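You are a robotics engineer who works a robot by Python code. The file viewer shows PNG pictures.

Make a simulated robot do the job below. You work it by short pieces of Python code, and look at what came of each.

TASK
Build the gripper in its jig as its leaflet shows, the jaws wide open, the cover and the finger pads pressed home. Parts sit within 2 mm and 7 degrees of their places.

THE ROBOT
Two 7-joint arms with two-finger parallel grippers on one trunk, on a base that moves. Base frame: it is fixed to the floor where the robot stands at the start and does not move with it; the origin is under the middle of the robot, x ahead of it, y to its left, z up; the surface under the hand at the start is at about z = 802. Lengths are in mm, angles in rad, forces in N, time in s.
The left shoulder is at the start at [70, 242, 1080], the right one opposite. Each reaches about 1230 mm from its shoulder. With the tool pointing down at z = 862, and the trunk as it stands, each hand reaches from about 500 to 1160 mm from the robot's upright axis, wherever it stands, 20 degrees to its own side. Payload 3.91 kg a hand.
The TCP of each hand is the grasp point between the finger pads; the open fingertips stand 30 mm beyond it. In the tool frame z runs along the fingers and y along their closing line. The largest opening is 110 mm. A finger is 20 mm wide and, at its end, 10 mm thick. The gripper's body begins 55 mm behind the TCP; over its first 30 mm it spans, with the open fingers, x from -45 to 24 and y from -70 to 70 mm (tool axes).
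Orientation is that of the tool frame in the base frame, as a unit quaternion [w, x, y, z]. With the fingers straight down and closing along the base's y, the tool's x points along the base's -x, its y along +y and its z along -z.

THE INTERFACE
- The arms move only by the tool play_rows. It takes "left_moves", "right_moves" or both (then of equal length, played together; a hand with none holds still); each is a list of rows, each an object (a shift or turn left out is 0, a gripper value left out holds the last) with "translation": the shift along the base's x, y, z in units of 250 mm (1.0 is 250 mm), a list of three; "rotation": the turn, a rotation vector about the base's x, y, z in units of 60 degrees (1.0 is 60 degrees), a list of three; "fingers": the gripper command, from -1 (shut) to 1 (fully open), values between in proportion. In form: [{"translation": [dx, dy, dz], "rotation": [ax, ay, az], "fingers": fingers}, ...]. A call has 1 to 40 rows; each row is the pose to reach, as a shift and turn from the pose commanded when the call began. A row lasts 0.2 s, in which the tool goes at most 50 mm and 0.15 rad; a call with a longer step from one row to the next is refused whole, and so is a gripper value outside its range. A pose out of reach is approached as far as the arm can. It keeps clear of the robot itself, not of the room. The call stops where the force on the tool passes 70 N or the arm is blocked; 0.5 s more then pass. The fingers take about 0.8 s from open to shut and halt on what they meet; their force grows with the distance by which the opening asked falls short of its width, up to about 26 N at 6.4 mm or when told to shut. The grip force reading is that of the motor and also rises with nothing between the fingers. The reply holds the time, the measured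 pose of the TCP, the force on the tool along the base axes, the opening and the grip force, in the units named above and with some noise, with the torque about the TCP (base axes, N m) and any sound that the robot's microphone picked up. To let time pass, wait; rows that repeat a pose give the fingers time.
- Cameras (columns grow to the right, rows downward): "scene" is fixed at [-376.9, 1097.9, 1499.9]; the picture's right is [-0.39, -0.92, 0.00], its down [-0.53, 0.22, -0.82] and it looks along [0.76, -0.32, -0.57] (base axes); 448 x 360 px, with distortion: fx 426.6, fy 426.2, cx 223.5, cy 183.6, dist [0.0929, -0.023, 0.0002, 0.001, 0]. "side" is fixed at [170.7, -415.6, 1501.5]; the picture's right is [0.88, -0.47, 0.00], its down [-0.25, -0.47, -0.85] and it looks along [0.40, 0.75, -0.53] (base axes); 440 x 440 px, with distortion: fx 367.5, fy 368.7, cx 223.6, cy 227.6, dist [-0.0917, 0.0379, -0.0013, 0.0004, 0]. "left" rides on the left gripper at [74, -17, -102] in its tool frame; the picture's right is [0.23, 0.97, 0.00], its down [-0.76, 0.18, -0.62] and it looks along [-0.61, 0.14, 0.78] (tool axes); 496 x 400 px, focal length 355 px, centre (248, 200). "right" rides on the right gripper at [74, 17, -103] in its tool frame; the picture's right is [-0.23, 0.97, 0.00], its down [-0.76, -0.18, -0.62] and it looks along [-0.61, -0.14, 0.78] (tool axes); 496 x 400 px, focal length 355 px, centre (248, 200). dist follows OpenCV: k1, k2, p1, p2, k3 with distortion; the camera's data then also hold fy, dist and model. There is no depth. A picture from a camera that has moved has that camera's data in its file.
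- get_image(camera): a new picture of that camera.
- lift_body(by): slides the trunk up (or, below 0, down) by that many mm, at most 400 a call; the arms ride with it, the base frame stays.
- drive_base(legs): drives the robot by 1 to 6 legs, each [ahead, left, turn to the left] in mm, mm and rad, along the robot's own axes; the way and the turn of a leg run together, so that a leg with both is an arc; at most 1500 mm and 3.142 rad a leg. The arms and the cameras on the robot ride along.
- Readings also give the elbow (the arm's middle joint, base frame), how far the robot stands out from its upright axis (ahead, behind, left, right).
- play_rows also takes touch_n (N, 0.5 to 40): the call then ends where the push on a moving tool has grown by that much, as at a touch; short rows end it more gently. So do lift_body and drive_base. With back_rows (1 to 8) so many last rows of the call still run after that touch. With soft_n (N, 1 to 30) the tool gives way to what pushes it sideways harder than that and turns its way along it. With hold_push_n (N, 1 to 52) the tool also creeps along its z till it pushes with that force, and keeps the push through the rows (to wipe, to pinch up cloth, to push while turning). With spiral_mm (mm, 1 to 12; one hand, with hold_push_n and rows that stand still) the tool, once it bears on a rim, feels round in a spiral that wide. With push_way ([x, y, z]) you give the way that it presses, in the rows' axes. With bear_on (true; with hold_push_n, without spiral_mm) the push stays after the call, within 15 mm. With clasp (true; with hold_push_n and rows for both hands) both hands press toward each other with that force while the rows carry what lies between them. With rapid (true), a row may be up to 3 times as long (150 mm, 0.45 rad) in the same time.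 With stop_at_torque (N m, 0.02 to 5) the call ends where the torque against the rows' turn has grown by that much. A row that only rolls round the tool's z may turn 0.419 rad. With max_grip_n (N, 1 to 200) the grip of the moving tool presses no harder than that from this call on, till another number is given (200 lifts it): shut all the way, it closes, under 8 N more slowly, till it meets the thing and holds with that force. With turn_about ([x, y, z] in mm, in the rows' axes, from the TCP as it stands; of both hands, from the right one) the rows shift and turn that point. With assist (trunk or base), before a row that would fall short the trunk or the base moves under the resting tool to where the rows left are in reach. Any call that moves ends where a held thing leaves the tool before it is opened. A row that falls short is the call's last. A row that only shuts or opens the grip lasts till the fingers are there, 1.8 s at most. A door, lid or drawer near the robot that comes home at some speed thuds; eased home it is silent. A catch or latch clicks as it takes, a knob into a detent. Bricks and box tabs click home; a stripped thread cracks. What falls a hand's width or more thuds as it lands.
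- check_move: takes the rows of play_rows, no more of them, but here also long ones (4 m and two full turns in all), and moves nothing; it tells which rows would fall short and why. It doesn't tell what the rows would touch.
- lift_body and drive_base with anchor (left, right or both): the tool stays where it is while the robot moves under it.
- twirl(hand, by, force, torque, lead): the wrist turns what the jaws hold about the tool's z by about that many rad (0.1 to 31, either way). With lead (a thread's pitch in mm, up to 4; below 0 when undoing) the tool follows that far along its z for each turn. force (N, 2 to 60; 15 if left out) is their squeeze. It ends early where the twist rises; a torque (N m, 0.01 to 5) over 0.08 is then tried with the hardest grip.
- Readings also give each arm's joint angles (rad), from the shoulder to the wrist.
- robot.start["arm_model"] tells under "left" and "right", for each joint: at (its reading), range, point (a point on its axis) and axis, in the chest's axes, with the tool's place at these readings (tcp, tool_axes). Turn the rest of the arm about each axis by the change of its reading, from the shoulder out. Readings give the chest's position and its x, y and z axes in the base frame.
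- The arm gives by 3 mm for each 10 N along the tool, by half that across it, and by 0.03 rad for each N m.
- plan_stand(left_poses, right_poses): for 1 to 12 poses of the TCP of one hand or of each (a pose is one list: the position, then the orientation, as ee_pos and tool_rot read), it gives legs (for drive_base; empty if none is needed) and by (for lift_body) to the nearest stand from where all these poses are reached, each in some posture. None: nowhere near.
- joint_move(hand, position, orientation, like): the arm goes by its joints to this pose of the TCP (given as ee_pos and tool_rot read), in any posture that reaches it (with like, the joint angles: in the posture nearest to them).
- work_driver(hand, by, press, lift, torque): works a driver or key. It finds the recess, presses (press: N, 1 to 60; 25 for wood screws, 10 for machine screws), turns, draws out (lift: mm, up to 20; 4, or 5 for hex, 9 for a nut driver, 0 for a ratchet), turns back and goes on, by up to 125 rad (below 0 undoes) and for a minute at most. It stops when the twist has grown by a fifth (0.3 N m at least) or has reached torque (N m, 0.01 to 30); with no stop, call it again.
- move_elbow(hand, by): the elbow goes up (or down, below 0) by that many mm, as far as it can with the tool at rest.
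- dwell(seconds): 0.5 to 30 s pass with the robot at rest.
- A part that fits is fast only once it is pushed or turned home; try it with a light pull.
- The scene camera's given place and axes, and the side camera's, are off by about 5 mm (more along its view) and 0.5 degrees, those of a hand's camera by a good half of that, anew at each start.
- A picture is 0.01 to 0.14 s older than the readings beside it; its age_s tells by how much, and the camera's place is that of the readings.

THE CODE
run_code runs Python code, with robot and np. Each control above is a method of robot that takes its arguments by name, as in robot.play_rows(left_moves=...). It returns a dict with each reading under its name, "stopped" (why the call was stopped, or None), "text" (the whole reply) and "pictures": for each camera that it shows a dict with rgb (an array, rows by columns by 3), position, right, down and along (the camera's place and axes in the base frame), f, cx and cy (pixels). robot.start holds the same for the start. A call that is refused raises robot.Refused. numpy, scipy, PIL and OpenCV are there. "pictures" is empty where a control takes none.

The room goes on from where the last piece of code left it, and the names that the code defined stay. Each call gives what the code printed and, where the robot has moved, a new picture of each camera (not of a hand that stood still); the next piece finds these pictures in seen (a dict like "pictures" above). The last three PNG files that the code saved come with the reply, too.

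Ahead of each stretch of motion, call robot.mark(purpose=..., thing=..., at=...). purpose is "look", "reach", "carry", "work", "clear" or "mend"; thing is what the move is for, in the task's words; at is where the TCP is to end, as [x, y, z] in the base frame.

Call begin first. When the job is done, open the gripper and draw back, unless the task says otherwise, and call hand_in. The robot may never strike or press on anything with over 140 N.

Request:
begin()

```text
The code runs in /workdir/runs/start0.
clock: 0.0
left_ee_pos: [417.6, 617.7, 1096.3]
left_tool_rot: [-0.001, -0.001, 1.0, -0.001]
left_contact_force: [-0.9, 0.6, -0.1]
left_ft_torque: [0.0, 0.0, 0.01]
left_opening: 109.8
left_finger_force: 0.0
left_joint angles: [0.639, 2.192, -0.546, 2.183, 2.073, -1.436, 0.225]
left_elbow: [-82.1, 696.0, 1339.3]
right_ee_pos: [752.9, 8.9, 1143.8]
right_tool_rot: [0.0, 0.0, 1.0, -0.001]
right_contact_force: [0.2, 0.6, 0.7]
right_ft_torque: [0.03, 0.03, 0.01]
right_opening: 109.9
right_finger_force: 0.1
right_joint angles: [1.635, 0.393, -1.159, 1.641, -1.478, 1.997, -1.862]
right_elbow: [580.9, -417.9, 1128.2]
trunk travel left (down, up): [-525.0, 415.0]
robot x, y, heading: [3.9, 1.3, 0.003]
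stands out: [811.0, 270.0, 789.0, 506.0]
chest position: [7.9, 4.2, 1079.1]
chest axes: [[1.0, 0.0, -0.0067], [0.0, 1.0, -0.0035], [0.0067, 0.0035, 1.0]]
at 0 s; pictures: scene, right, left, side
```

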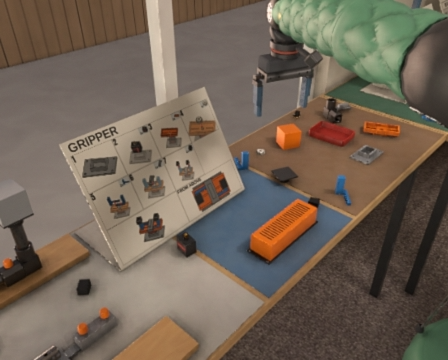

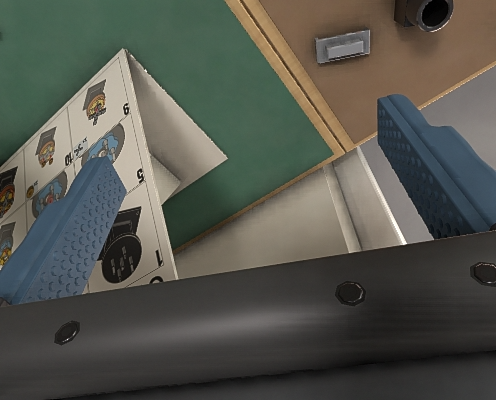

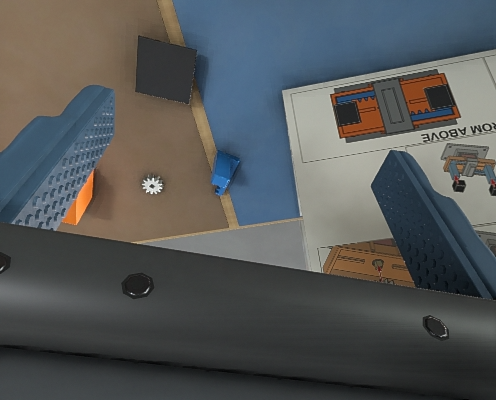

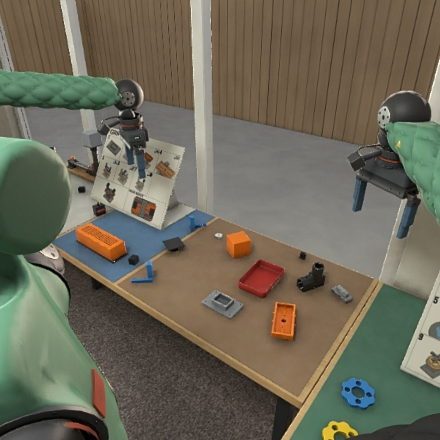

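```python
from PIL import Image
import cv2, os
print(os.getcwd())
print(robot.start.keys())
P=robot.start['pictures']
for k,v in P.items():
    print(k,{a:(b if a!='rgb' else b.shape) for a,b in v.items()})
def up(rgb,name,box=None,s=3):
    im=Image.fromarray(rgb)
    if box: im=im.crop(box)
    im=im.resize((int(im.width*s),int(im.height*s)),Image.LANCZOS)
    im.save(name)
up(P['scene']['rgb'],'a.png',(50,75,260,280),6)
up(P['scene']['rgb'],'b.png',(220,80,448,270),5)
up(P['side']['rgb'],'c.png',(60,180,400,400),4)
print(robot.start['arm_model'])
```

```text
/workdir/runs/start0
dict_keys(['stopped', 'text', 'clock', 'left_ee_pos', 'left_tool_rot', 'left_contact_force', 'left_ft_torque', 'left_opening', 'left_finger_force', 'left_joint angles', 'left_elbow', 'right_ee_pos', 'right_tool_rot', 'right_contact_force', 'right_ft_torque', 'right_opening', 'right_finger_force', 'right_joint angles', 'right_elbow', 'trunk travel left (down, up)', 'robot x, y, heading', 'stands out', 'chest position', 'chest axes', 'pictures', 'arm_model'])
scene {'position': array([-376.9, 1097.9, 1499.9]), 'right': array([-0.3889, -0.9213,  0.    ]), 'down': array([-0.5271,  0.2225, -0.8202]), 'along': array([ 0.7556, -0.319 , -0.5721]), 'f': 426.6, 'cx': 223.5, 'cy': 183.6, 'fy': 426.2, 'dist': array([ 0.0929, -0.023 ,  0.0002,  0.001 ,  0.    ]), 'model': 'radial', 'age_s': 0.045, 'rgb': (360, 448, 3)}
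right {'position': array([ 678. ,   26.7, 1247.6]), 'right': array([ 0.2278,  0.9737, -0.0022]), 'down': array([ 0.7626, -0.177 ,  0.6222]), 'along': array([ 0.6055, -0.1435, -0.7829]), 'f': 355.0, 'cx': 248.0, 'cy': 200.0, 'age_s': 0.035, 'rgb': (400, 496, 3)}
left {'position': array([ 345.4,  601.5, 1199.9]), 'right': array([-2.283e-01,  9.736e-01,  6.000e-04]), 'down': array([0.762 , 0.1784, 0.6225]), 'along': array([ 0.606 ,  0.1426, -0.7826]), 'f': 355.0, 'cx': 248.0, 'cy': 200.0, 'age_s': 0.027, 'rgb': (400, 496, 3)}
side {'position': array([ 170.7, -415.6, 1501.5]), 'right': array([ 0.8825, -0.4703,  0.    ]), 'down': array([-0.2492, -0.4677, -0.848 ]), 'along': array([ 0.3988,  0.7484, -0.5299]), 'f': 367.5, 'cx': 223.6, 'cy': 227.6, 'fy': 368.7, 'dist': array([-0.0917,  0.0379, -0.0013,  0.0004,  0.    ]), 'model': 'radial', 'age_s': 0.035, 'rgb': (440, 440, 3)}
{'left': {'at': [0.63897, 2.19178, -0.54611, 2.18376, 2.07275, -1.43623, 0.22515], 'range': [[-1.15192, 2.96706], [-0.40143, 2.56563], [-2.56563, 2.56563], [0.03491, 2.51327], [-2.86234, 2.86234], [-2.00713, 2.00713], [-3.00197, 3.00197]], 'point': [[62.7, 152.1, 1.7], [62.7, 238.8, 2.0], [5.9, 370.5, 77.8], [-91.9, 688.9, 261.4], [72.1, 684.8, 259.7], [400.5, 610.0, 217.8], [401.2, 610.3, 162.8]], 'axis': [[0.0, -1.0, -0.0035], [0.7987, -0.0021, 0.6018], [0.3502, -0.8117, -0.4675], [0.0034, 0.5002, -0.8659], [-0.9676, 0.2203, 0.1234], [-0.223, -0.9748, -0.0083], [-0.0124, -0.0056, 0.9999]], 'slides': [False, False, False, False, False, False, False], 'tcp': [402.9, 611.1, 27.8], 'tool_axes': [[-0.9999, -0.0002, -0.0124], [-0.0003, 1.0, 0.0056], [0.0124, 0.0056, -0.9999]]}, 'right': {'at': [1.63502, 0.3934, -1.15855, 1.64113, -1.47829, 1.99735, -1.86227], 'range': [[-1.15192, 2.96706], [-0.40143, 2.56563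], [-2.56563, 2.56563], [0.03491, 2.51327], [-2.86234, 2.86234], [-2.00713, 2.00713], [-3.00197, 3.00197]], 'point': [[62.7, -159.6, 0.6], [62.7, -246.2, 0.3], [212.2, -308.5, 10.7], [572.9, -422.3, 50.9], [648.8, -295.4, 121.8], [735.8, -0.2, 265.0], [736.5, 0.1, 210.0]], 'axis': [[0.0, -1.0, -0.0035], [0.071, 0.0034, -0.9975], [0.9213, -0.3836, 0.0642], [-0.2182, -0.3732, 0.9017], [0.2563, 0.8696, 0.4219], [-0.9578, 0.2874, -0.0105], [0.0126, 0.0057, -0.9999]], 'slides': [False, False, False, False, False, False, False], 'tcp': [738.2, 0.9, 75.0], 'tool_axes': [[-0.9999, 0.0, -0.0126], [0.0, 1.0, 0.0057], [0.0126, 0.0057, -0.9999]]}}
at 0 s; pictures: a.png, b.png, c.png
```

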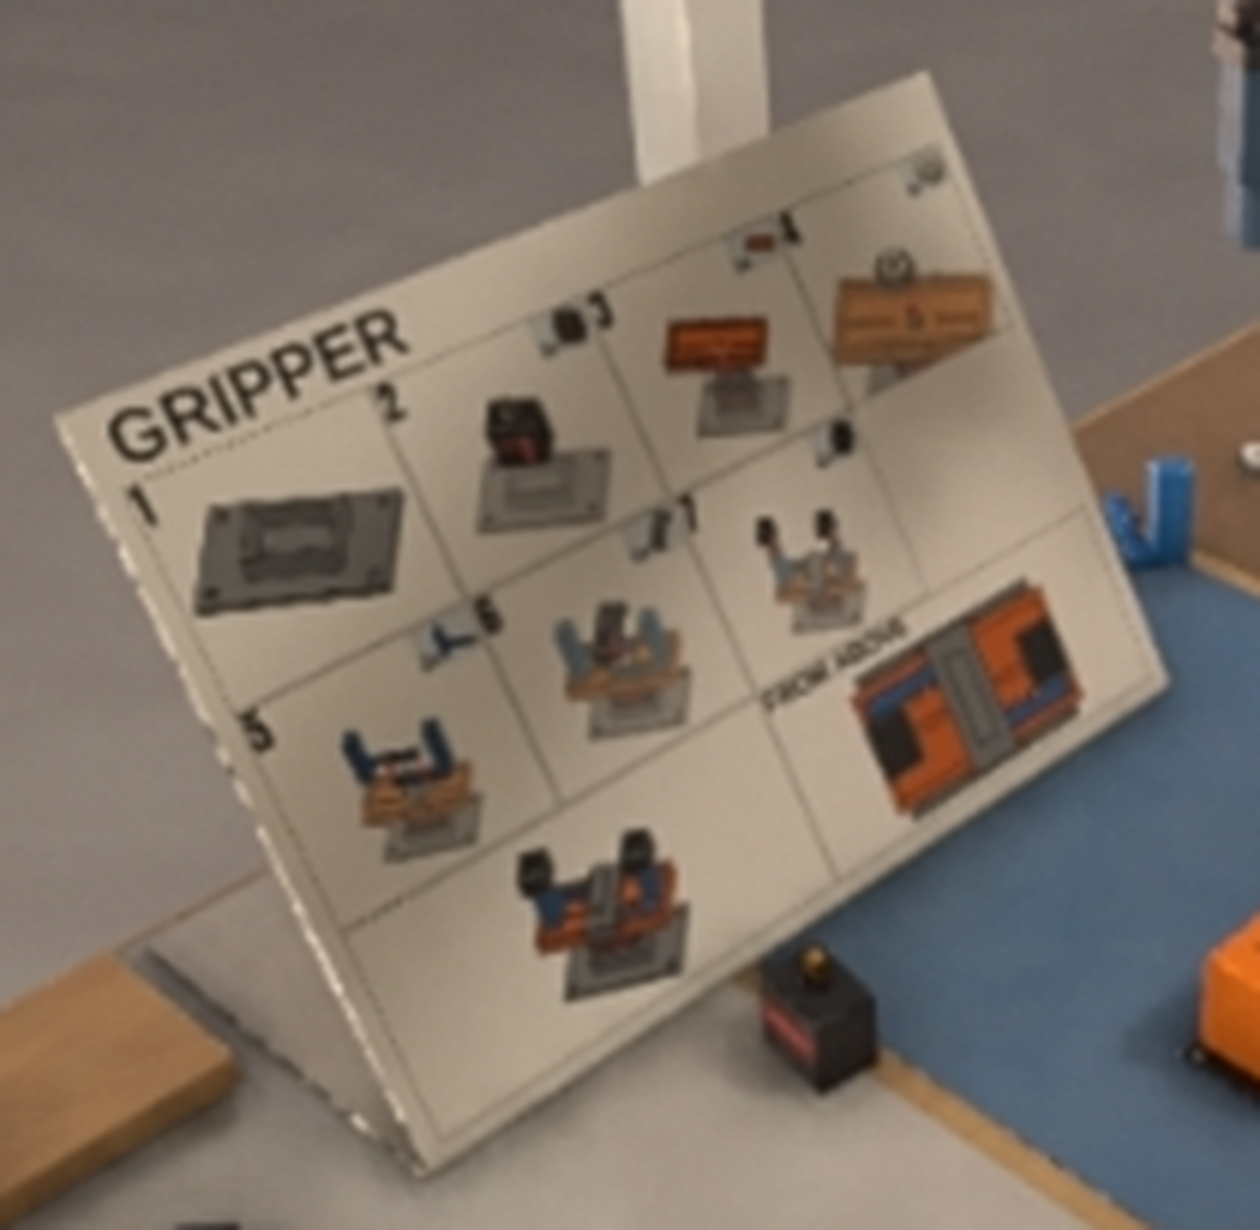

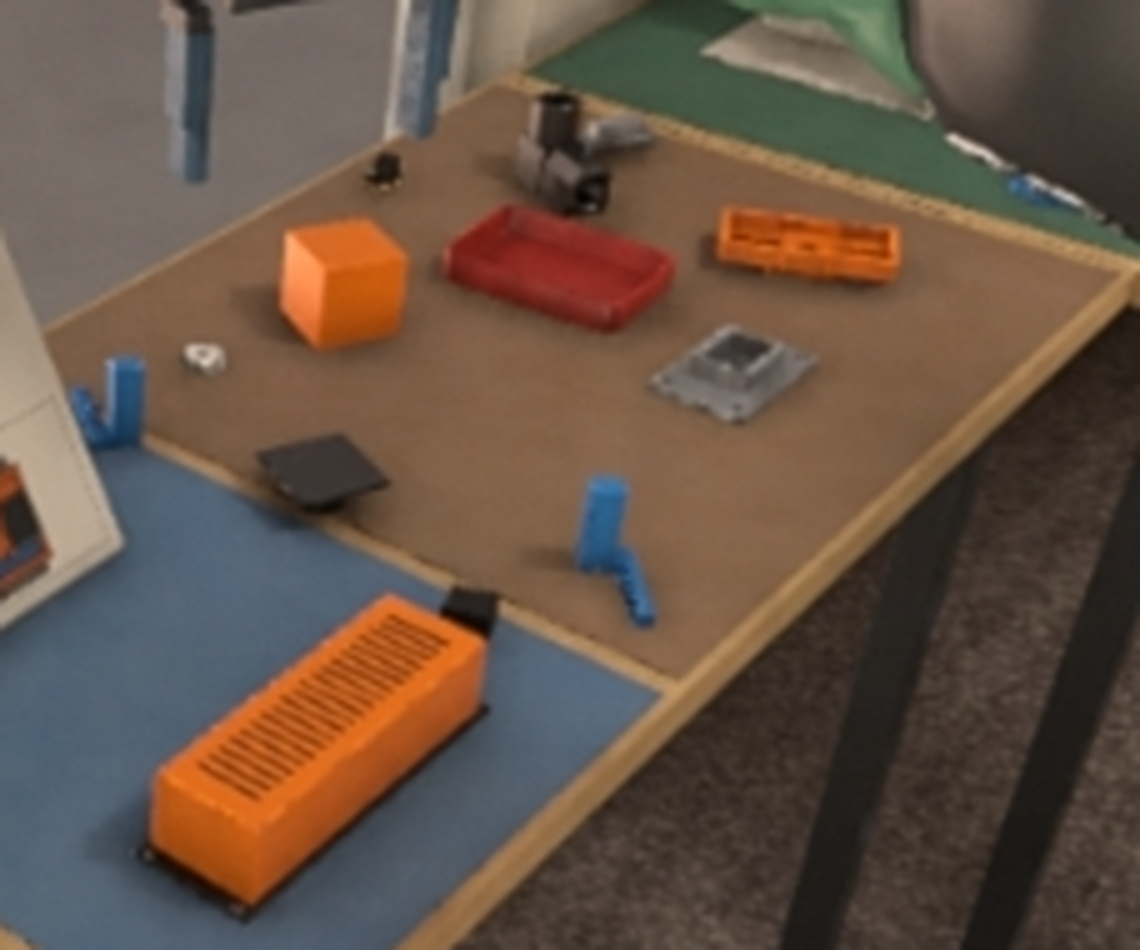

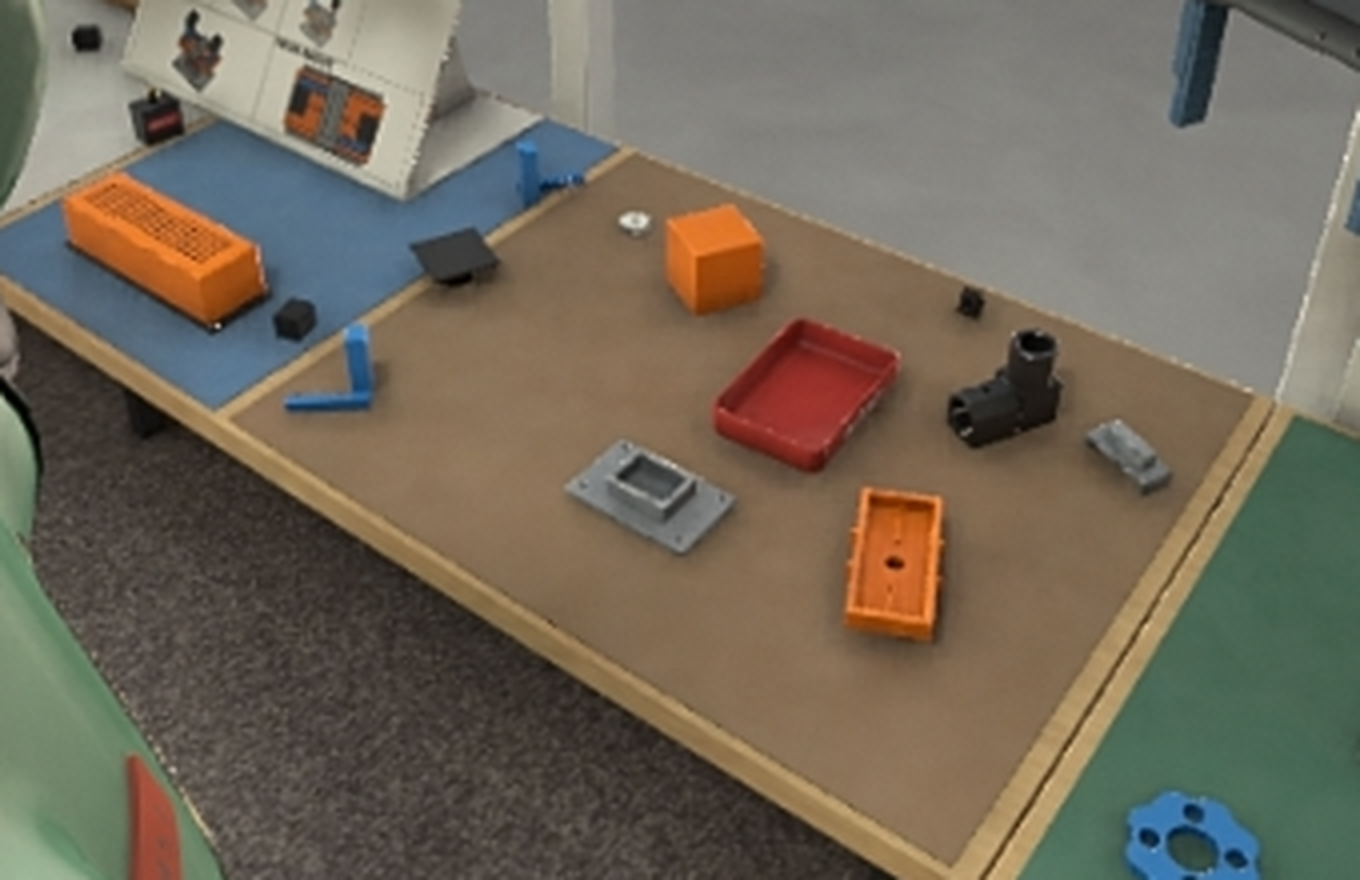

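```python
from scipy.spatial.transform import Rotation as Rot
def Kof(c):
    return np.array([[c['f'],0,c['cx']],[0,c.get('fy',c['f']),c['cy']],[0,0,1.]])
def Rof(c): return np.array([c['right'],c['down'],c['along']])
def proj(c,X):
    X=np.atleast_2d(np.asarray(X,float))
    Xc=(X-c['position'])@Rof(c).T
    x=Xc[:,0]/Xc[:,2]; y=Xc[:,1]/Xc[:,2]
    if 'dist' in c:
        k1,k2,p1,p2,k3=c['dist']; r2=x*x+y*y
        m=1+k1*r2+k2*r2**2+k3*r2**3
        x,y=x*m+2*p1*x*y+p2*(r2+2*x*x), y*m+p1*(r2+2*y*y)+2*p2*x*y
    return np.c_[c['f']*x+c['cx'],c.get('fy',c['f'])*y+c['cy']]
def ray(c,uv):
    uv=np.atleast_2d(np.asarray(uv,float))
    p=cv2.undistortPoints(uv.reshape(-1,1,2),Kof(c),np.array(c.get('dist',np.zeros(5)),float)).reshape(-1,2)
    d=np.c_[p,np.ones(len(p))]@Rof(c)
    return d/np.linalg.norm(d,axis=1,keepdims=True)
def onz(c,uv,z):
    d=ray(c,uv); t=(z-c['position'][2])/d[:,2]
    return c['position']+d*t[:,None]
def tri(obs):
    A=np.zeros((3,3));b=np.zeros(3)
    for c,uv in obs:
        d=ray(c,uv)[0]; M=np.eye(3)-np.outer(d,d); A+=M; b+=M@c['position']
    X=np.linalg.solve(A,b)
    return X,[np.round(proj(c,X)[0]-uv,1) for c,uv in obs]
def avg(cam,n=8):
    ims=[];cs=[]
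    for i in range(n):
        r=robot.get_image(camera=cam); c=r['pictures'][cam]; ims.append(c['rgb'].astype(np.float32)); cs.append(c)
    c=dict(cs[-1]); c['rgb']=np.clip(np.mean(ims,0),0,255).astype(np.uint8)
    for k in ('position','right','down','along'): c[k]=np.mean([x[k] for x in cs],0)
    return c
S0={k:avg(k,8) for k in ('scene','side','left','right')}
def ortho(c,x0,x1,y0,y1,z,s=1.0,grid=None):
    # picture: up = +x, left = +y
    H=int((x1-x0)*s);W=int((y1-y0)*s)
    xs=x1-(np.arange(H)+.5)/s; ys=y1-(np.arange(W)+.5)/s
    X,Y=np.meshgrid(xs,ys,indexing='ij')
    uv=proj(c,np.c_[X.ravel(),Y.ravel(),np.full(X.size,z)]).astype(np.float32)
    im=cv2.remap(c['rgb'],uv[:,0].reshape(H,W),uv[:,1].reshape(H,W),cv2.INTER_CUBIC)
    im=np.ascontiguousarray(im)
    if grid:
        ov=im.copy()
        for x in np.arange(np.ceil(x0/grid)*grid,x1,grid):
            r=int(round((x1-x)*s-.5)); cv2.line(ov,(0,r),(W,r),(255,255,0),1); cv2.putText(im,'%d'%x,(2,r-2),0,.4,(255,255,255),1);cv2.putText(ov,'%d'%x,(2,r-2),0,.4,(255,255,255),1)
        for y in np.arange(np.ceil(y0/grid)*grid,y1,grid):
            q=int(round((y1-y)*s-.5)); cv2.line(ov,(q,0),(q,H),(255,255,0),1); cv2.putText(im,'%d'%y,(q+2,12),0,.4,(255,255,255),1);cv2.putText(ov,'%d'%y,(q+2,12),0,.4,(255,255,255),1)
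        im=cv2.addWeighted(im,.75,ov,.25,0)
    return im
Image.fromarray(ortho(S0['side'],0,1100,-200,1200,802,1,100)).save('a.png')
Image.fromarray(ortho(S0['scene'],0,1100,-200,1200,802,1,100)).save('b.png')
up(S0['left']['rgb'],'c.png',None,3)
```

```text
at 0 s; pictures: a.png, b.png, c.png
```

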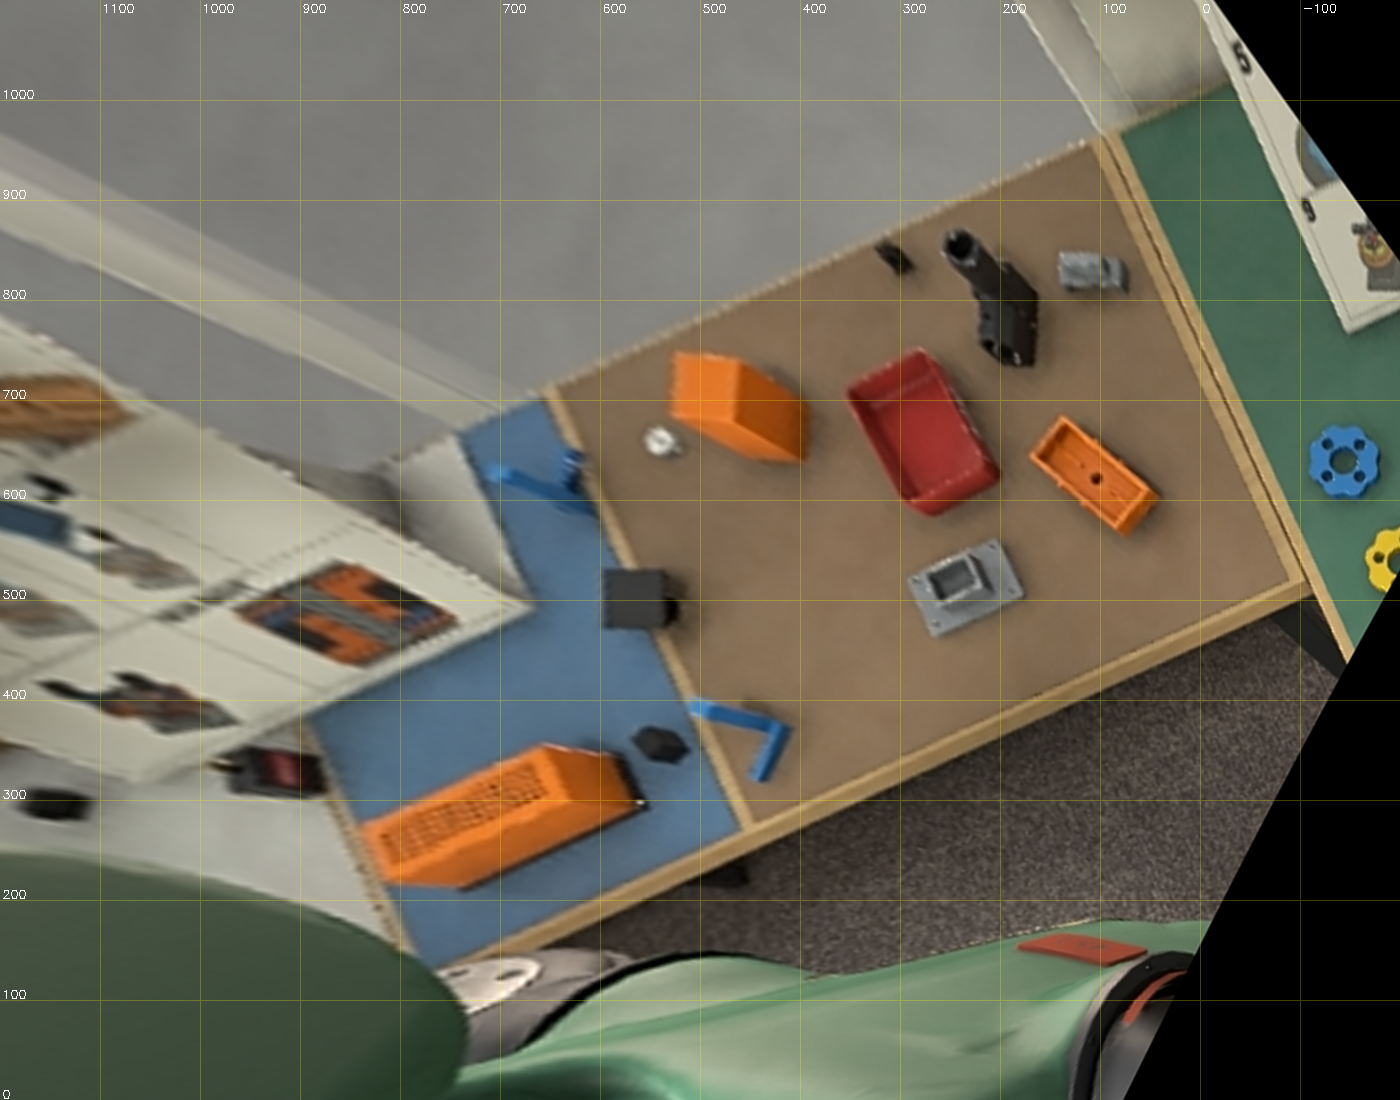

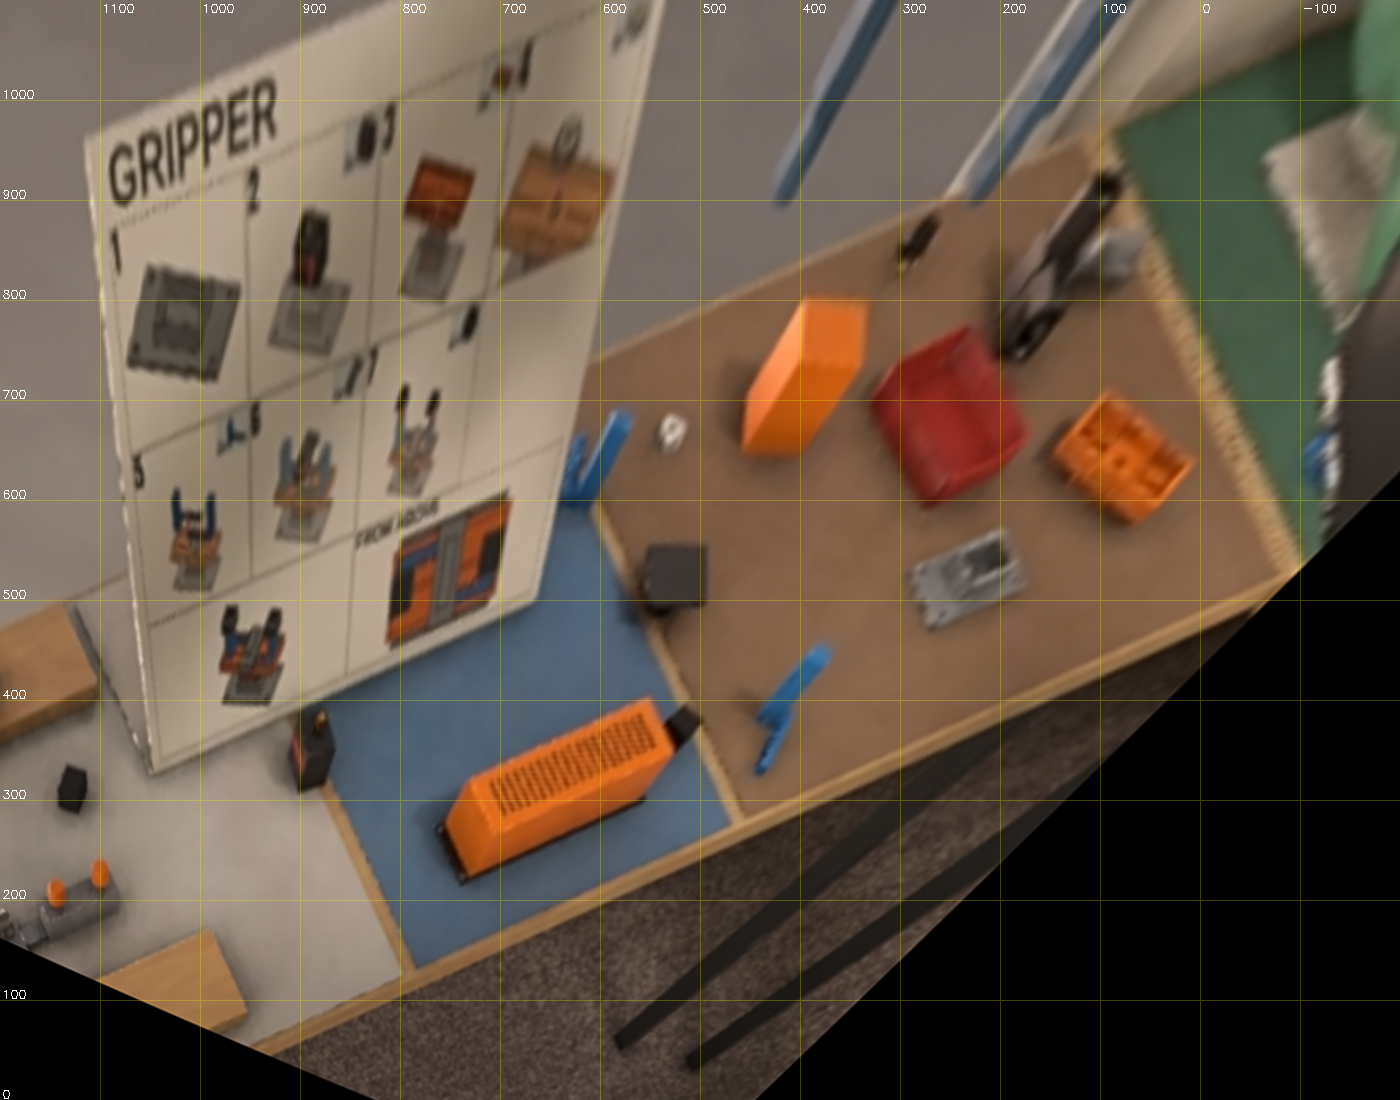

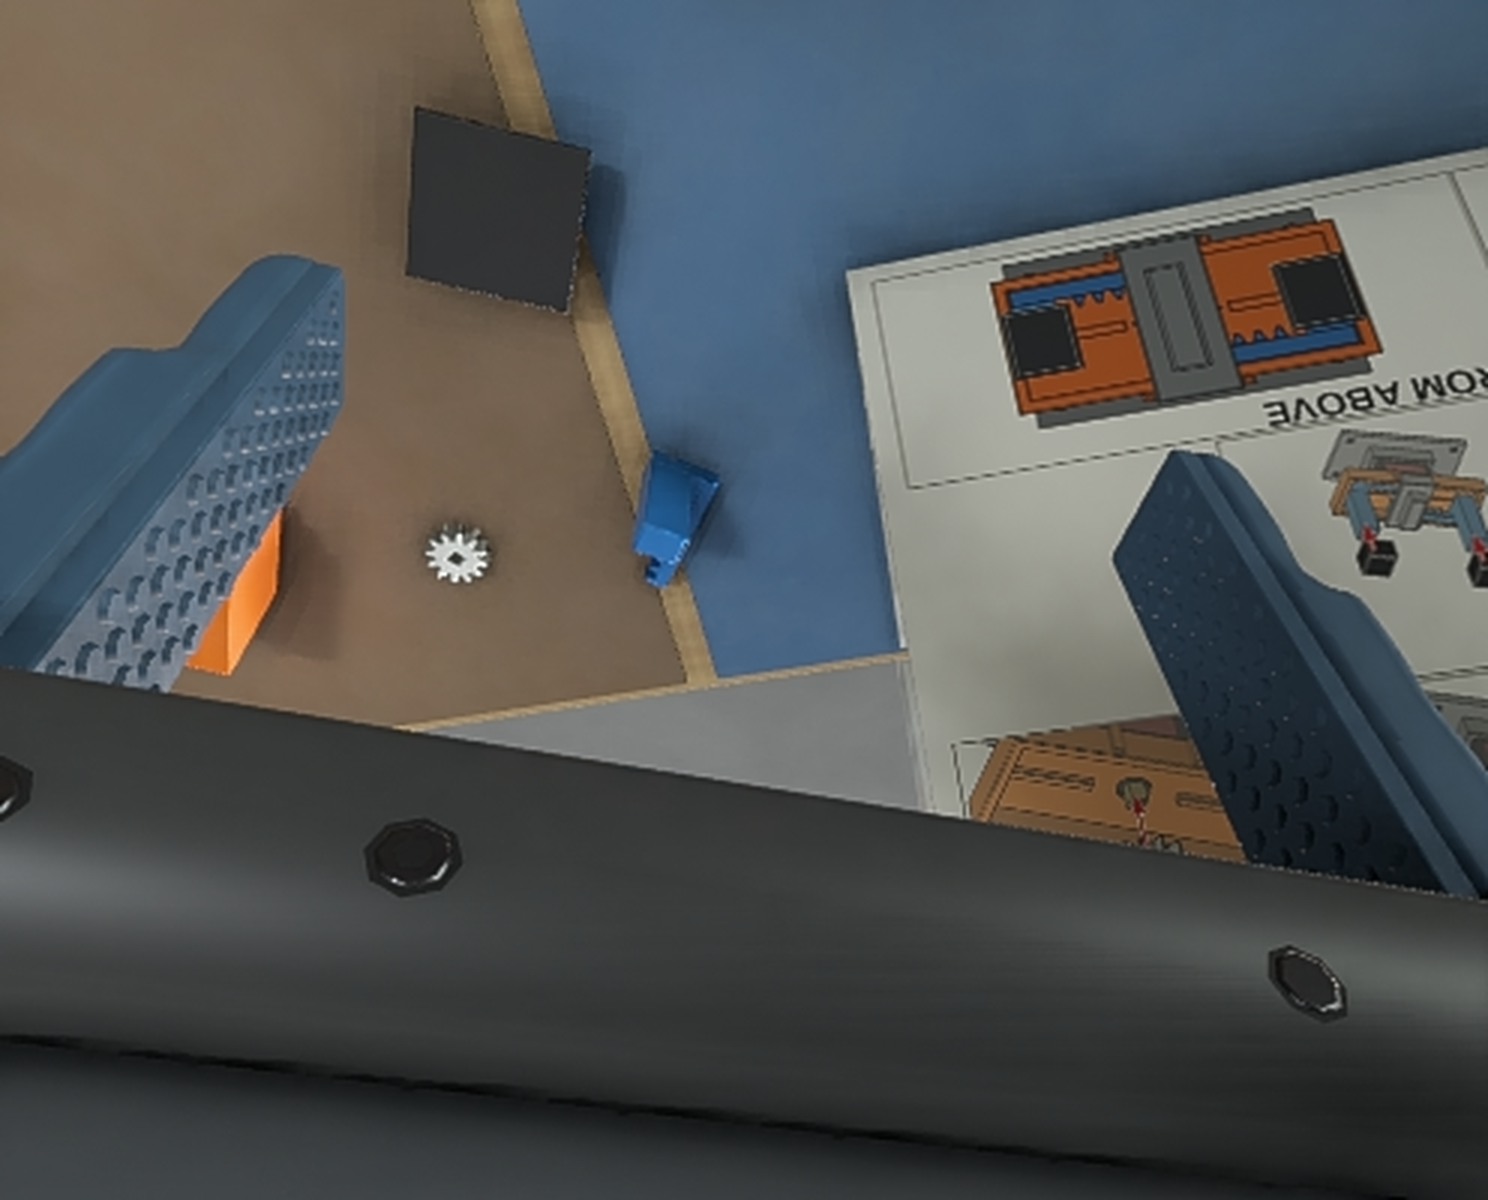

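```python
def crop(c,box,s,name=None,tick=10):
    rgb=c['rgb'] if isinstance(c,dict) else c
    x0,y0,x1,y1=[int(v) for v in box]
    x0=max(x0,0);y0=max(y0,0);x1=min(x1,rgb.shape[1]);y1=min(y1,rgb.shape[0])
    im=cv2.resize(rgb[y0:y1,x0:x1],None,fx=s,fy=s,interpolation=cv2.INTER_CUBIC)
    im=np.ascontiguousarray(im)
    if tick:
        for x in range(int(np.ceil(x0/tick))*tick,x1,tick):
            q=int((x-x0+.5)*s); cv2.line(im,(q,0),(q,8),(255,255,0),1); cv2.putText(im,str(x),(q-10,20),0,.35,(255,255,0),1)
        for y in range(int(np.ceil(y0/tick))*tick,y1,tick):
            q=int((y-y0+.5)*s); cv2.line(im,(0,q),(8,q),(255,255,0),1); cv2.putText(im,str(y),(10,q+4),0,.35,(255,255,0),1)
    if name: Image.fromarray(im).save(name)
    return im
src=np.float32([[58.7,143.7],[203.7,86.2],[244.2,188.2],[119.8,270.8]])
W,H=1400,1100
M=cv2.getPerspectiveTransform(np.float32([[0,0],[W,0],[W,H],[0,H]]),src)
Image.fromarray(cv2.warpPerspective(S0['scene']['rgb'],M,(W,H),flags=cv2.INTER_CUBIC|cv2.WARP_INVERSE_MAP)).save('a.png')
crop(S0['side'],(60,110,220,250),8,'b.png')
im=crop(S0['left'],(310,50,496,290),6,tick=0)
Image.fromarray(im[::-1,::-1]).save('c.png')
```

```text
at 0 s; pictures: a.png, b.png, c.png
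```

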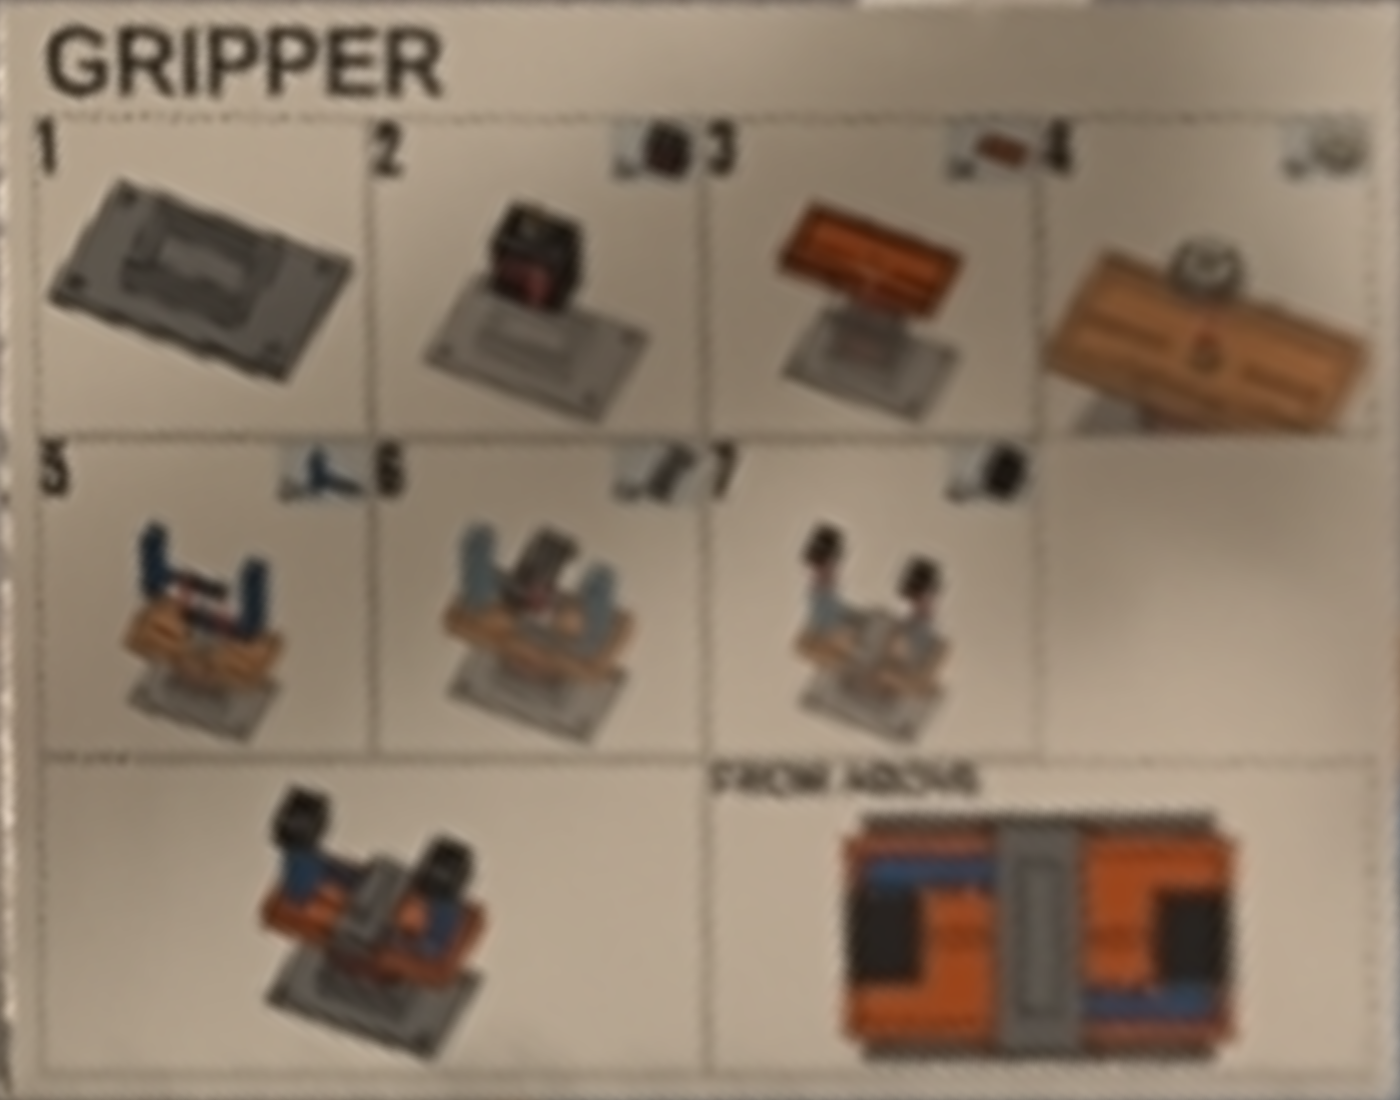

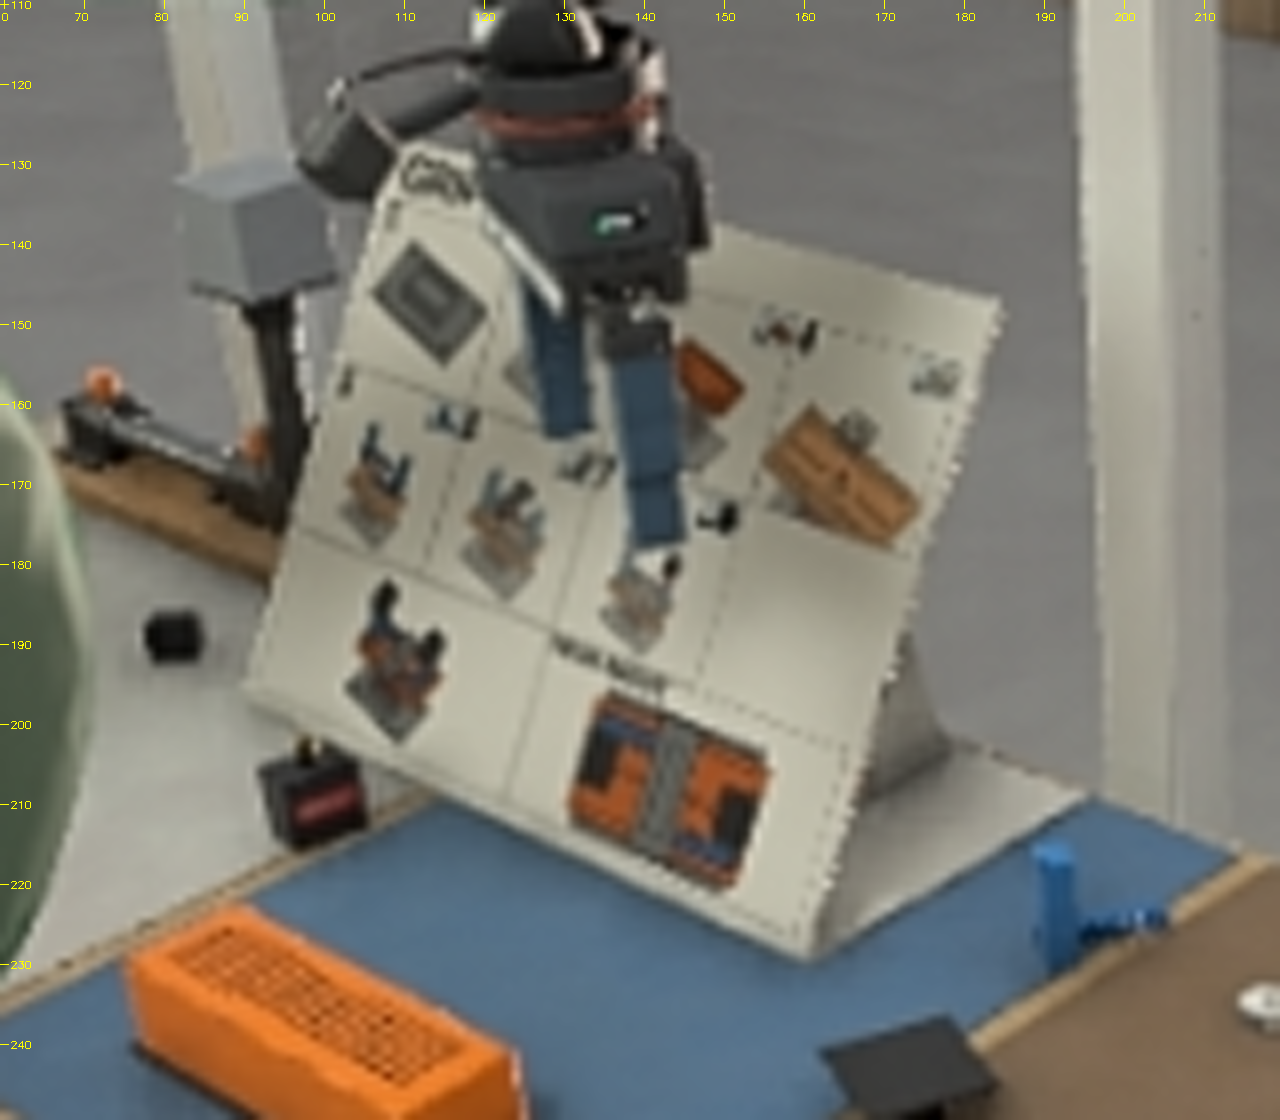

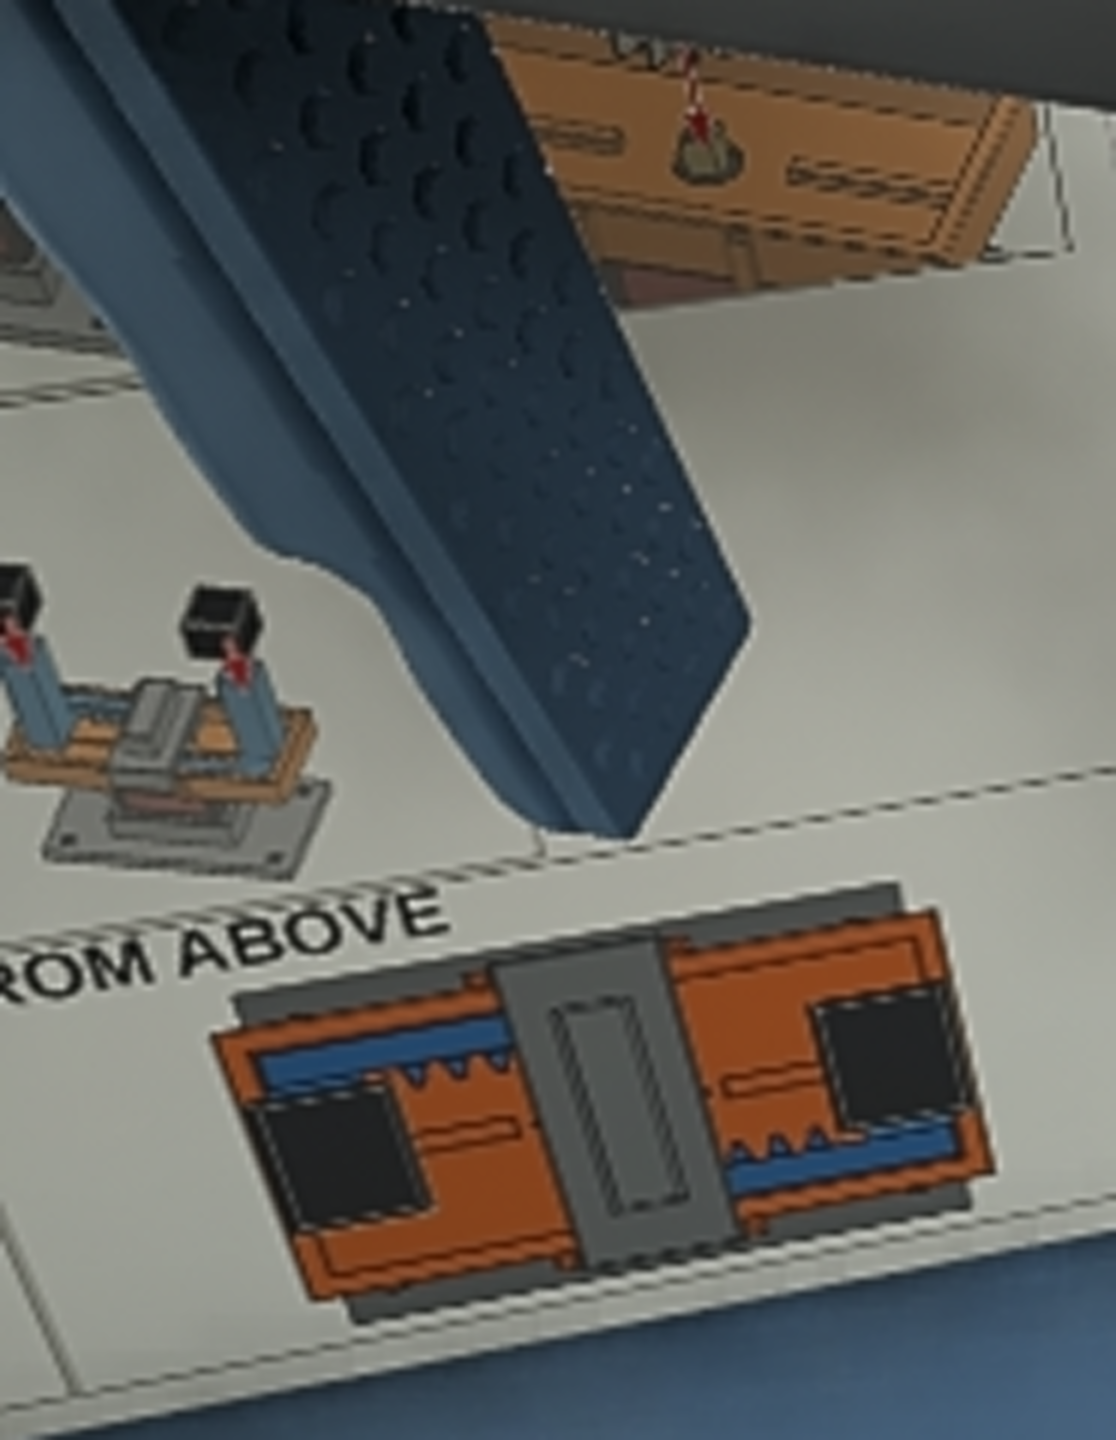

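```python
def tile(ims,name,cols=None):
    cols=cols or len(ims)
    h=max(i.shape[0] for i in ims); w=max(i.shape[1] for i in ims)
    rows=(len(ims)+cols-1)//cols
    out=np.zeros((rows*h,cols*w,3),np.uint8)
    for k,i in enumerate(ims):
        out[(k//cols)*h:(k//cols)*h+i.shape[0],(k%cols)*w:(k%cols)*w+i.shape[1]]=i
    Image.fromarray(out).save(name)
def gam(c,g=0.6):
    d=dict(c); d['rgb']=(255*(c['rgb']/255.)**g).astype(np.uint8); return d
def around(c,X,r,s,tick=5):
    u,v=proj(c,X)[0]
    return crop(c,(u-r,v-r,u+r,v+r),s,tick=tick)
sc,sd=S0['scene'],S0['side']
tile([around(gam(sc),[325,885,820],20,12),around(gam(sd),[325,885,820],15,16),around(gam(sc),[300,1130,812],15,16),
      around(gam(sd),[300,1130,812],15,16),around(gam(sc),[350,530,812],15,16),around(gam(sd),[350,530,812],15,16)],'a.png',3)
tile([around(sc,[512,235,810],24,14),around(sd,[512,235,810],24,14),around(sc,[615,90,810],24,14),around(sd,[615,90,810],24,14)],'b.png',2)
tile([around(sc,[360,425,825],20,12),around(sd,[360,425,825],20,12),around(sc,[605,620,825],20,12),around(sd,[605,620,825],20,12),around(sd,[822,103,810],20,12),around(S0['right'],[822,103,810],40,6,10)],'c.png',3)
print(tri([(sc,[58.7,143.7]),(sd,[109.5,127.5])]),tri([(sc,[203.7,86.2]),(sd,[184.5,147])]),tri([(sc,[244.2,188.2]),(sd,[160.5,229.3])]),tri([(sc,[119.8,270.8]),(sd,[90,195.5])]))
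```

```text
(array([ 453.32347011, 1107.76973049, 1063.90457622]), [array([0.7, 1.5]), array([ 0.2, -0.8])]) (array([ 627.49352797,  730.01651147, 1065.54392833]), [array([0.1, 0.3]), array([ 0.1, -0.3])]) (array([493.47253273, 666.36497403, 805.28199015]), [array([0.4, 0.7]), array([ 0.3, -0.6])]) (array([ 316.87638912, 1049.39094804,  809.08524922]), [array([0.1, 0.2]), array([ 0.1, -0.1])])
at 0 s; pictures: a.png, b.png, c.png
```

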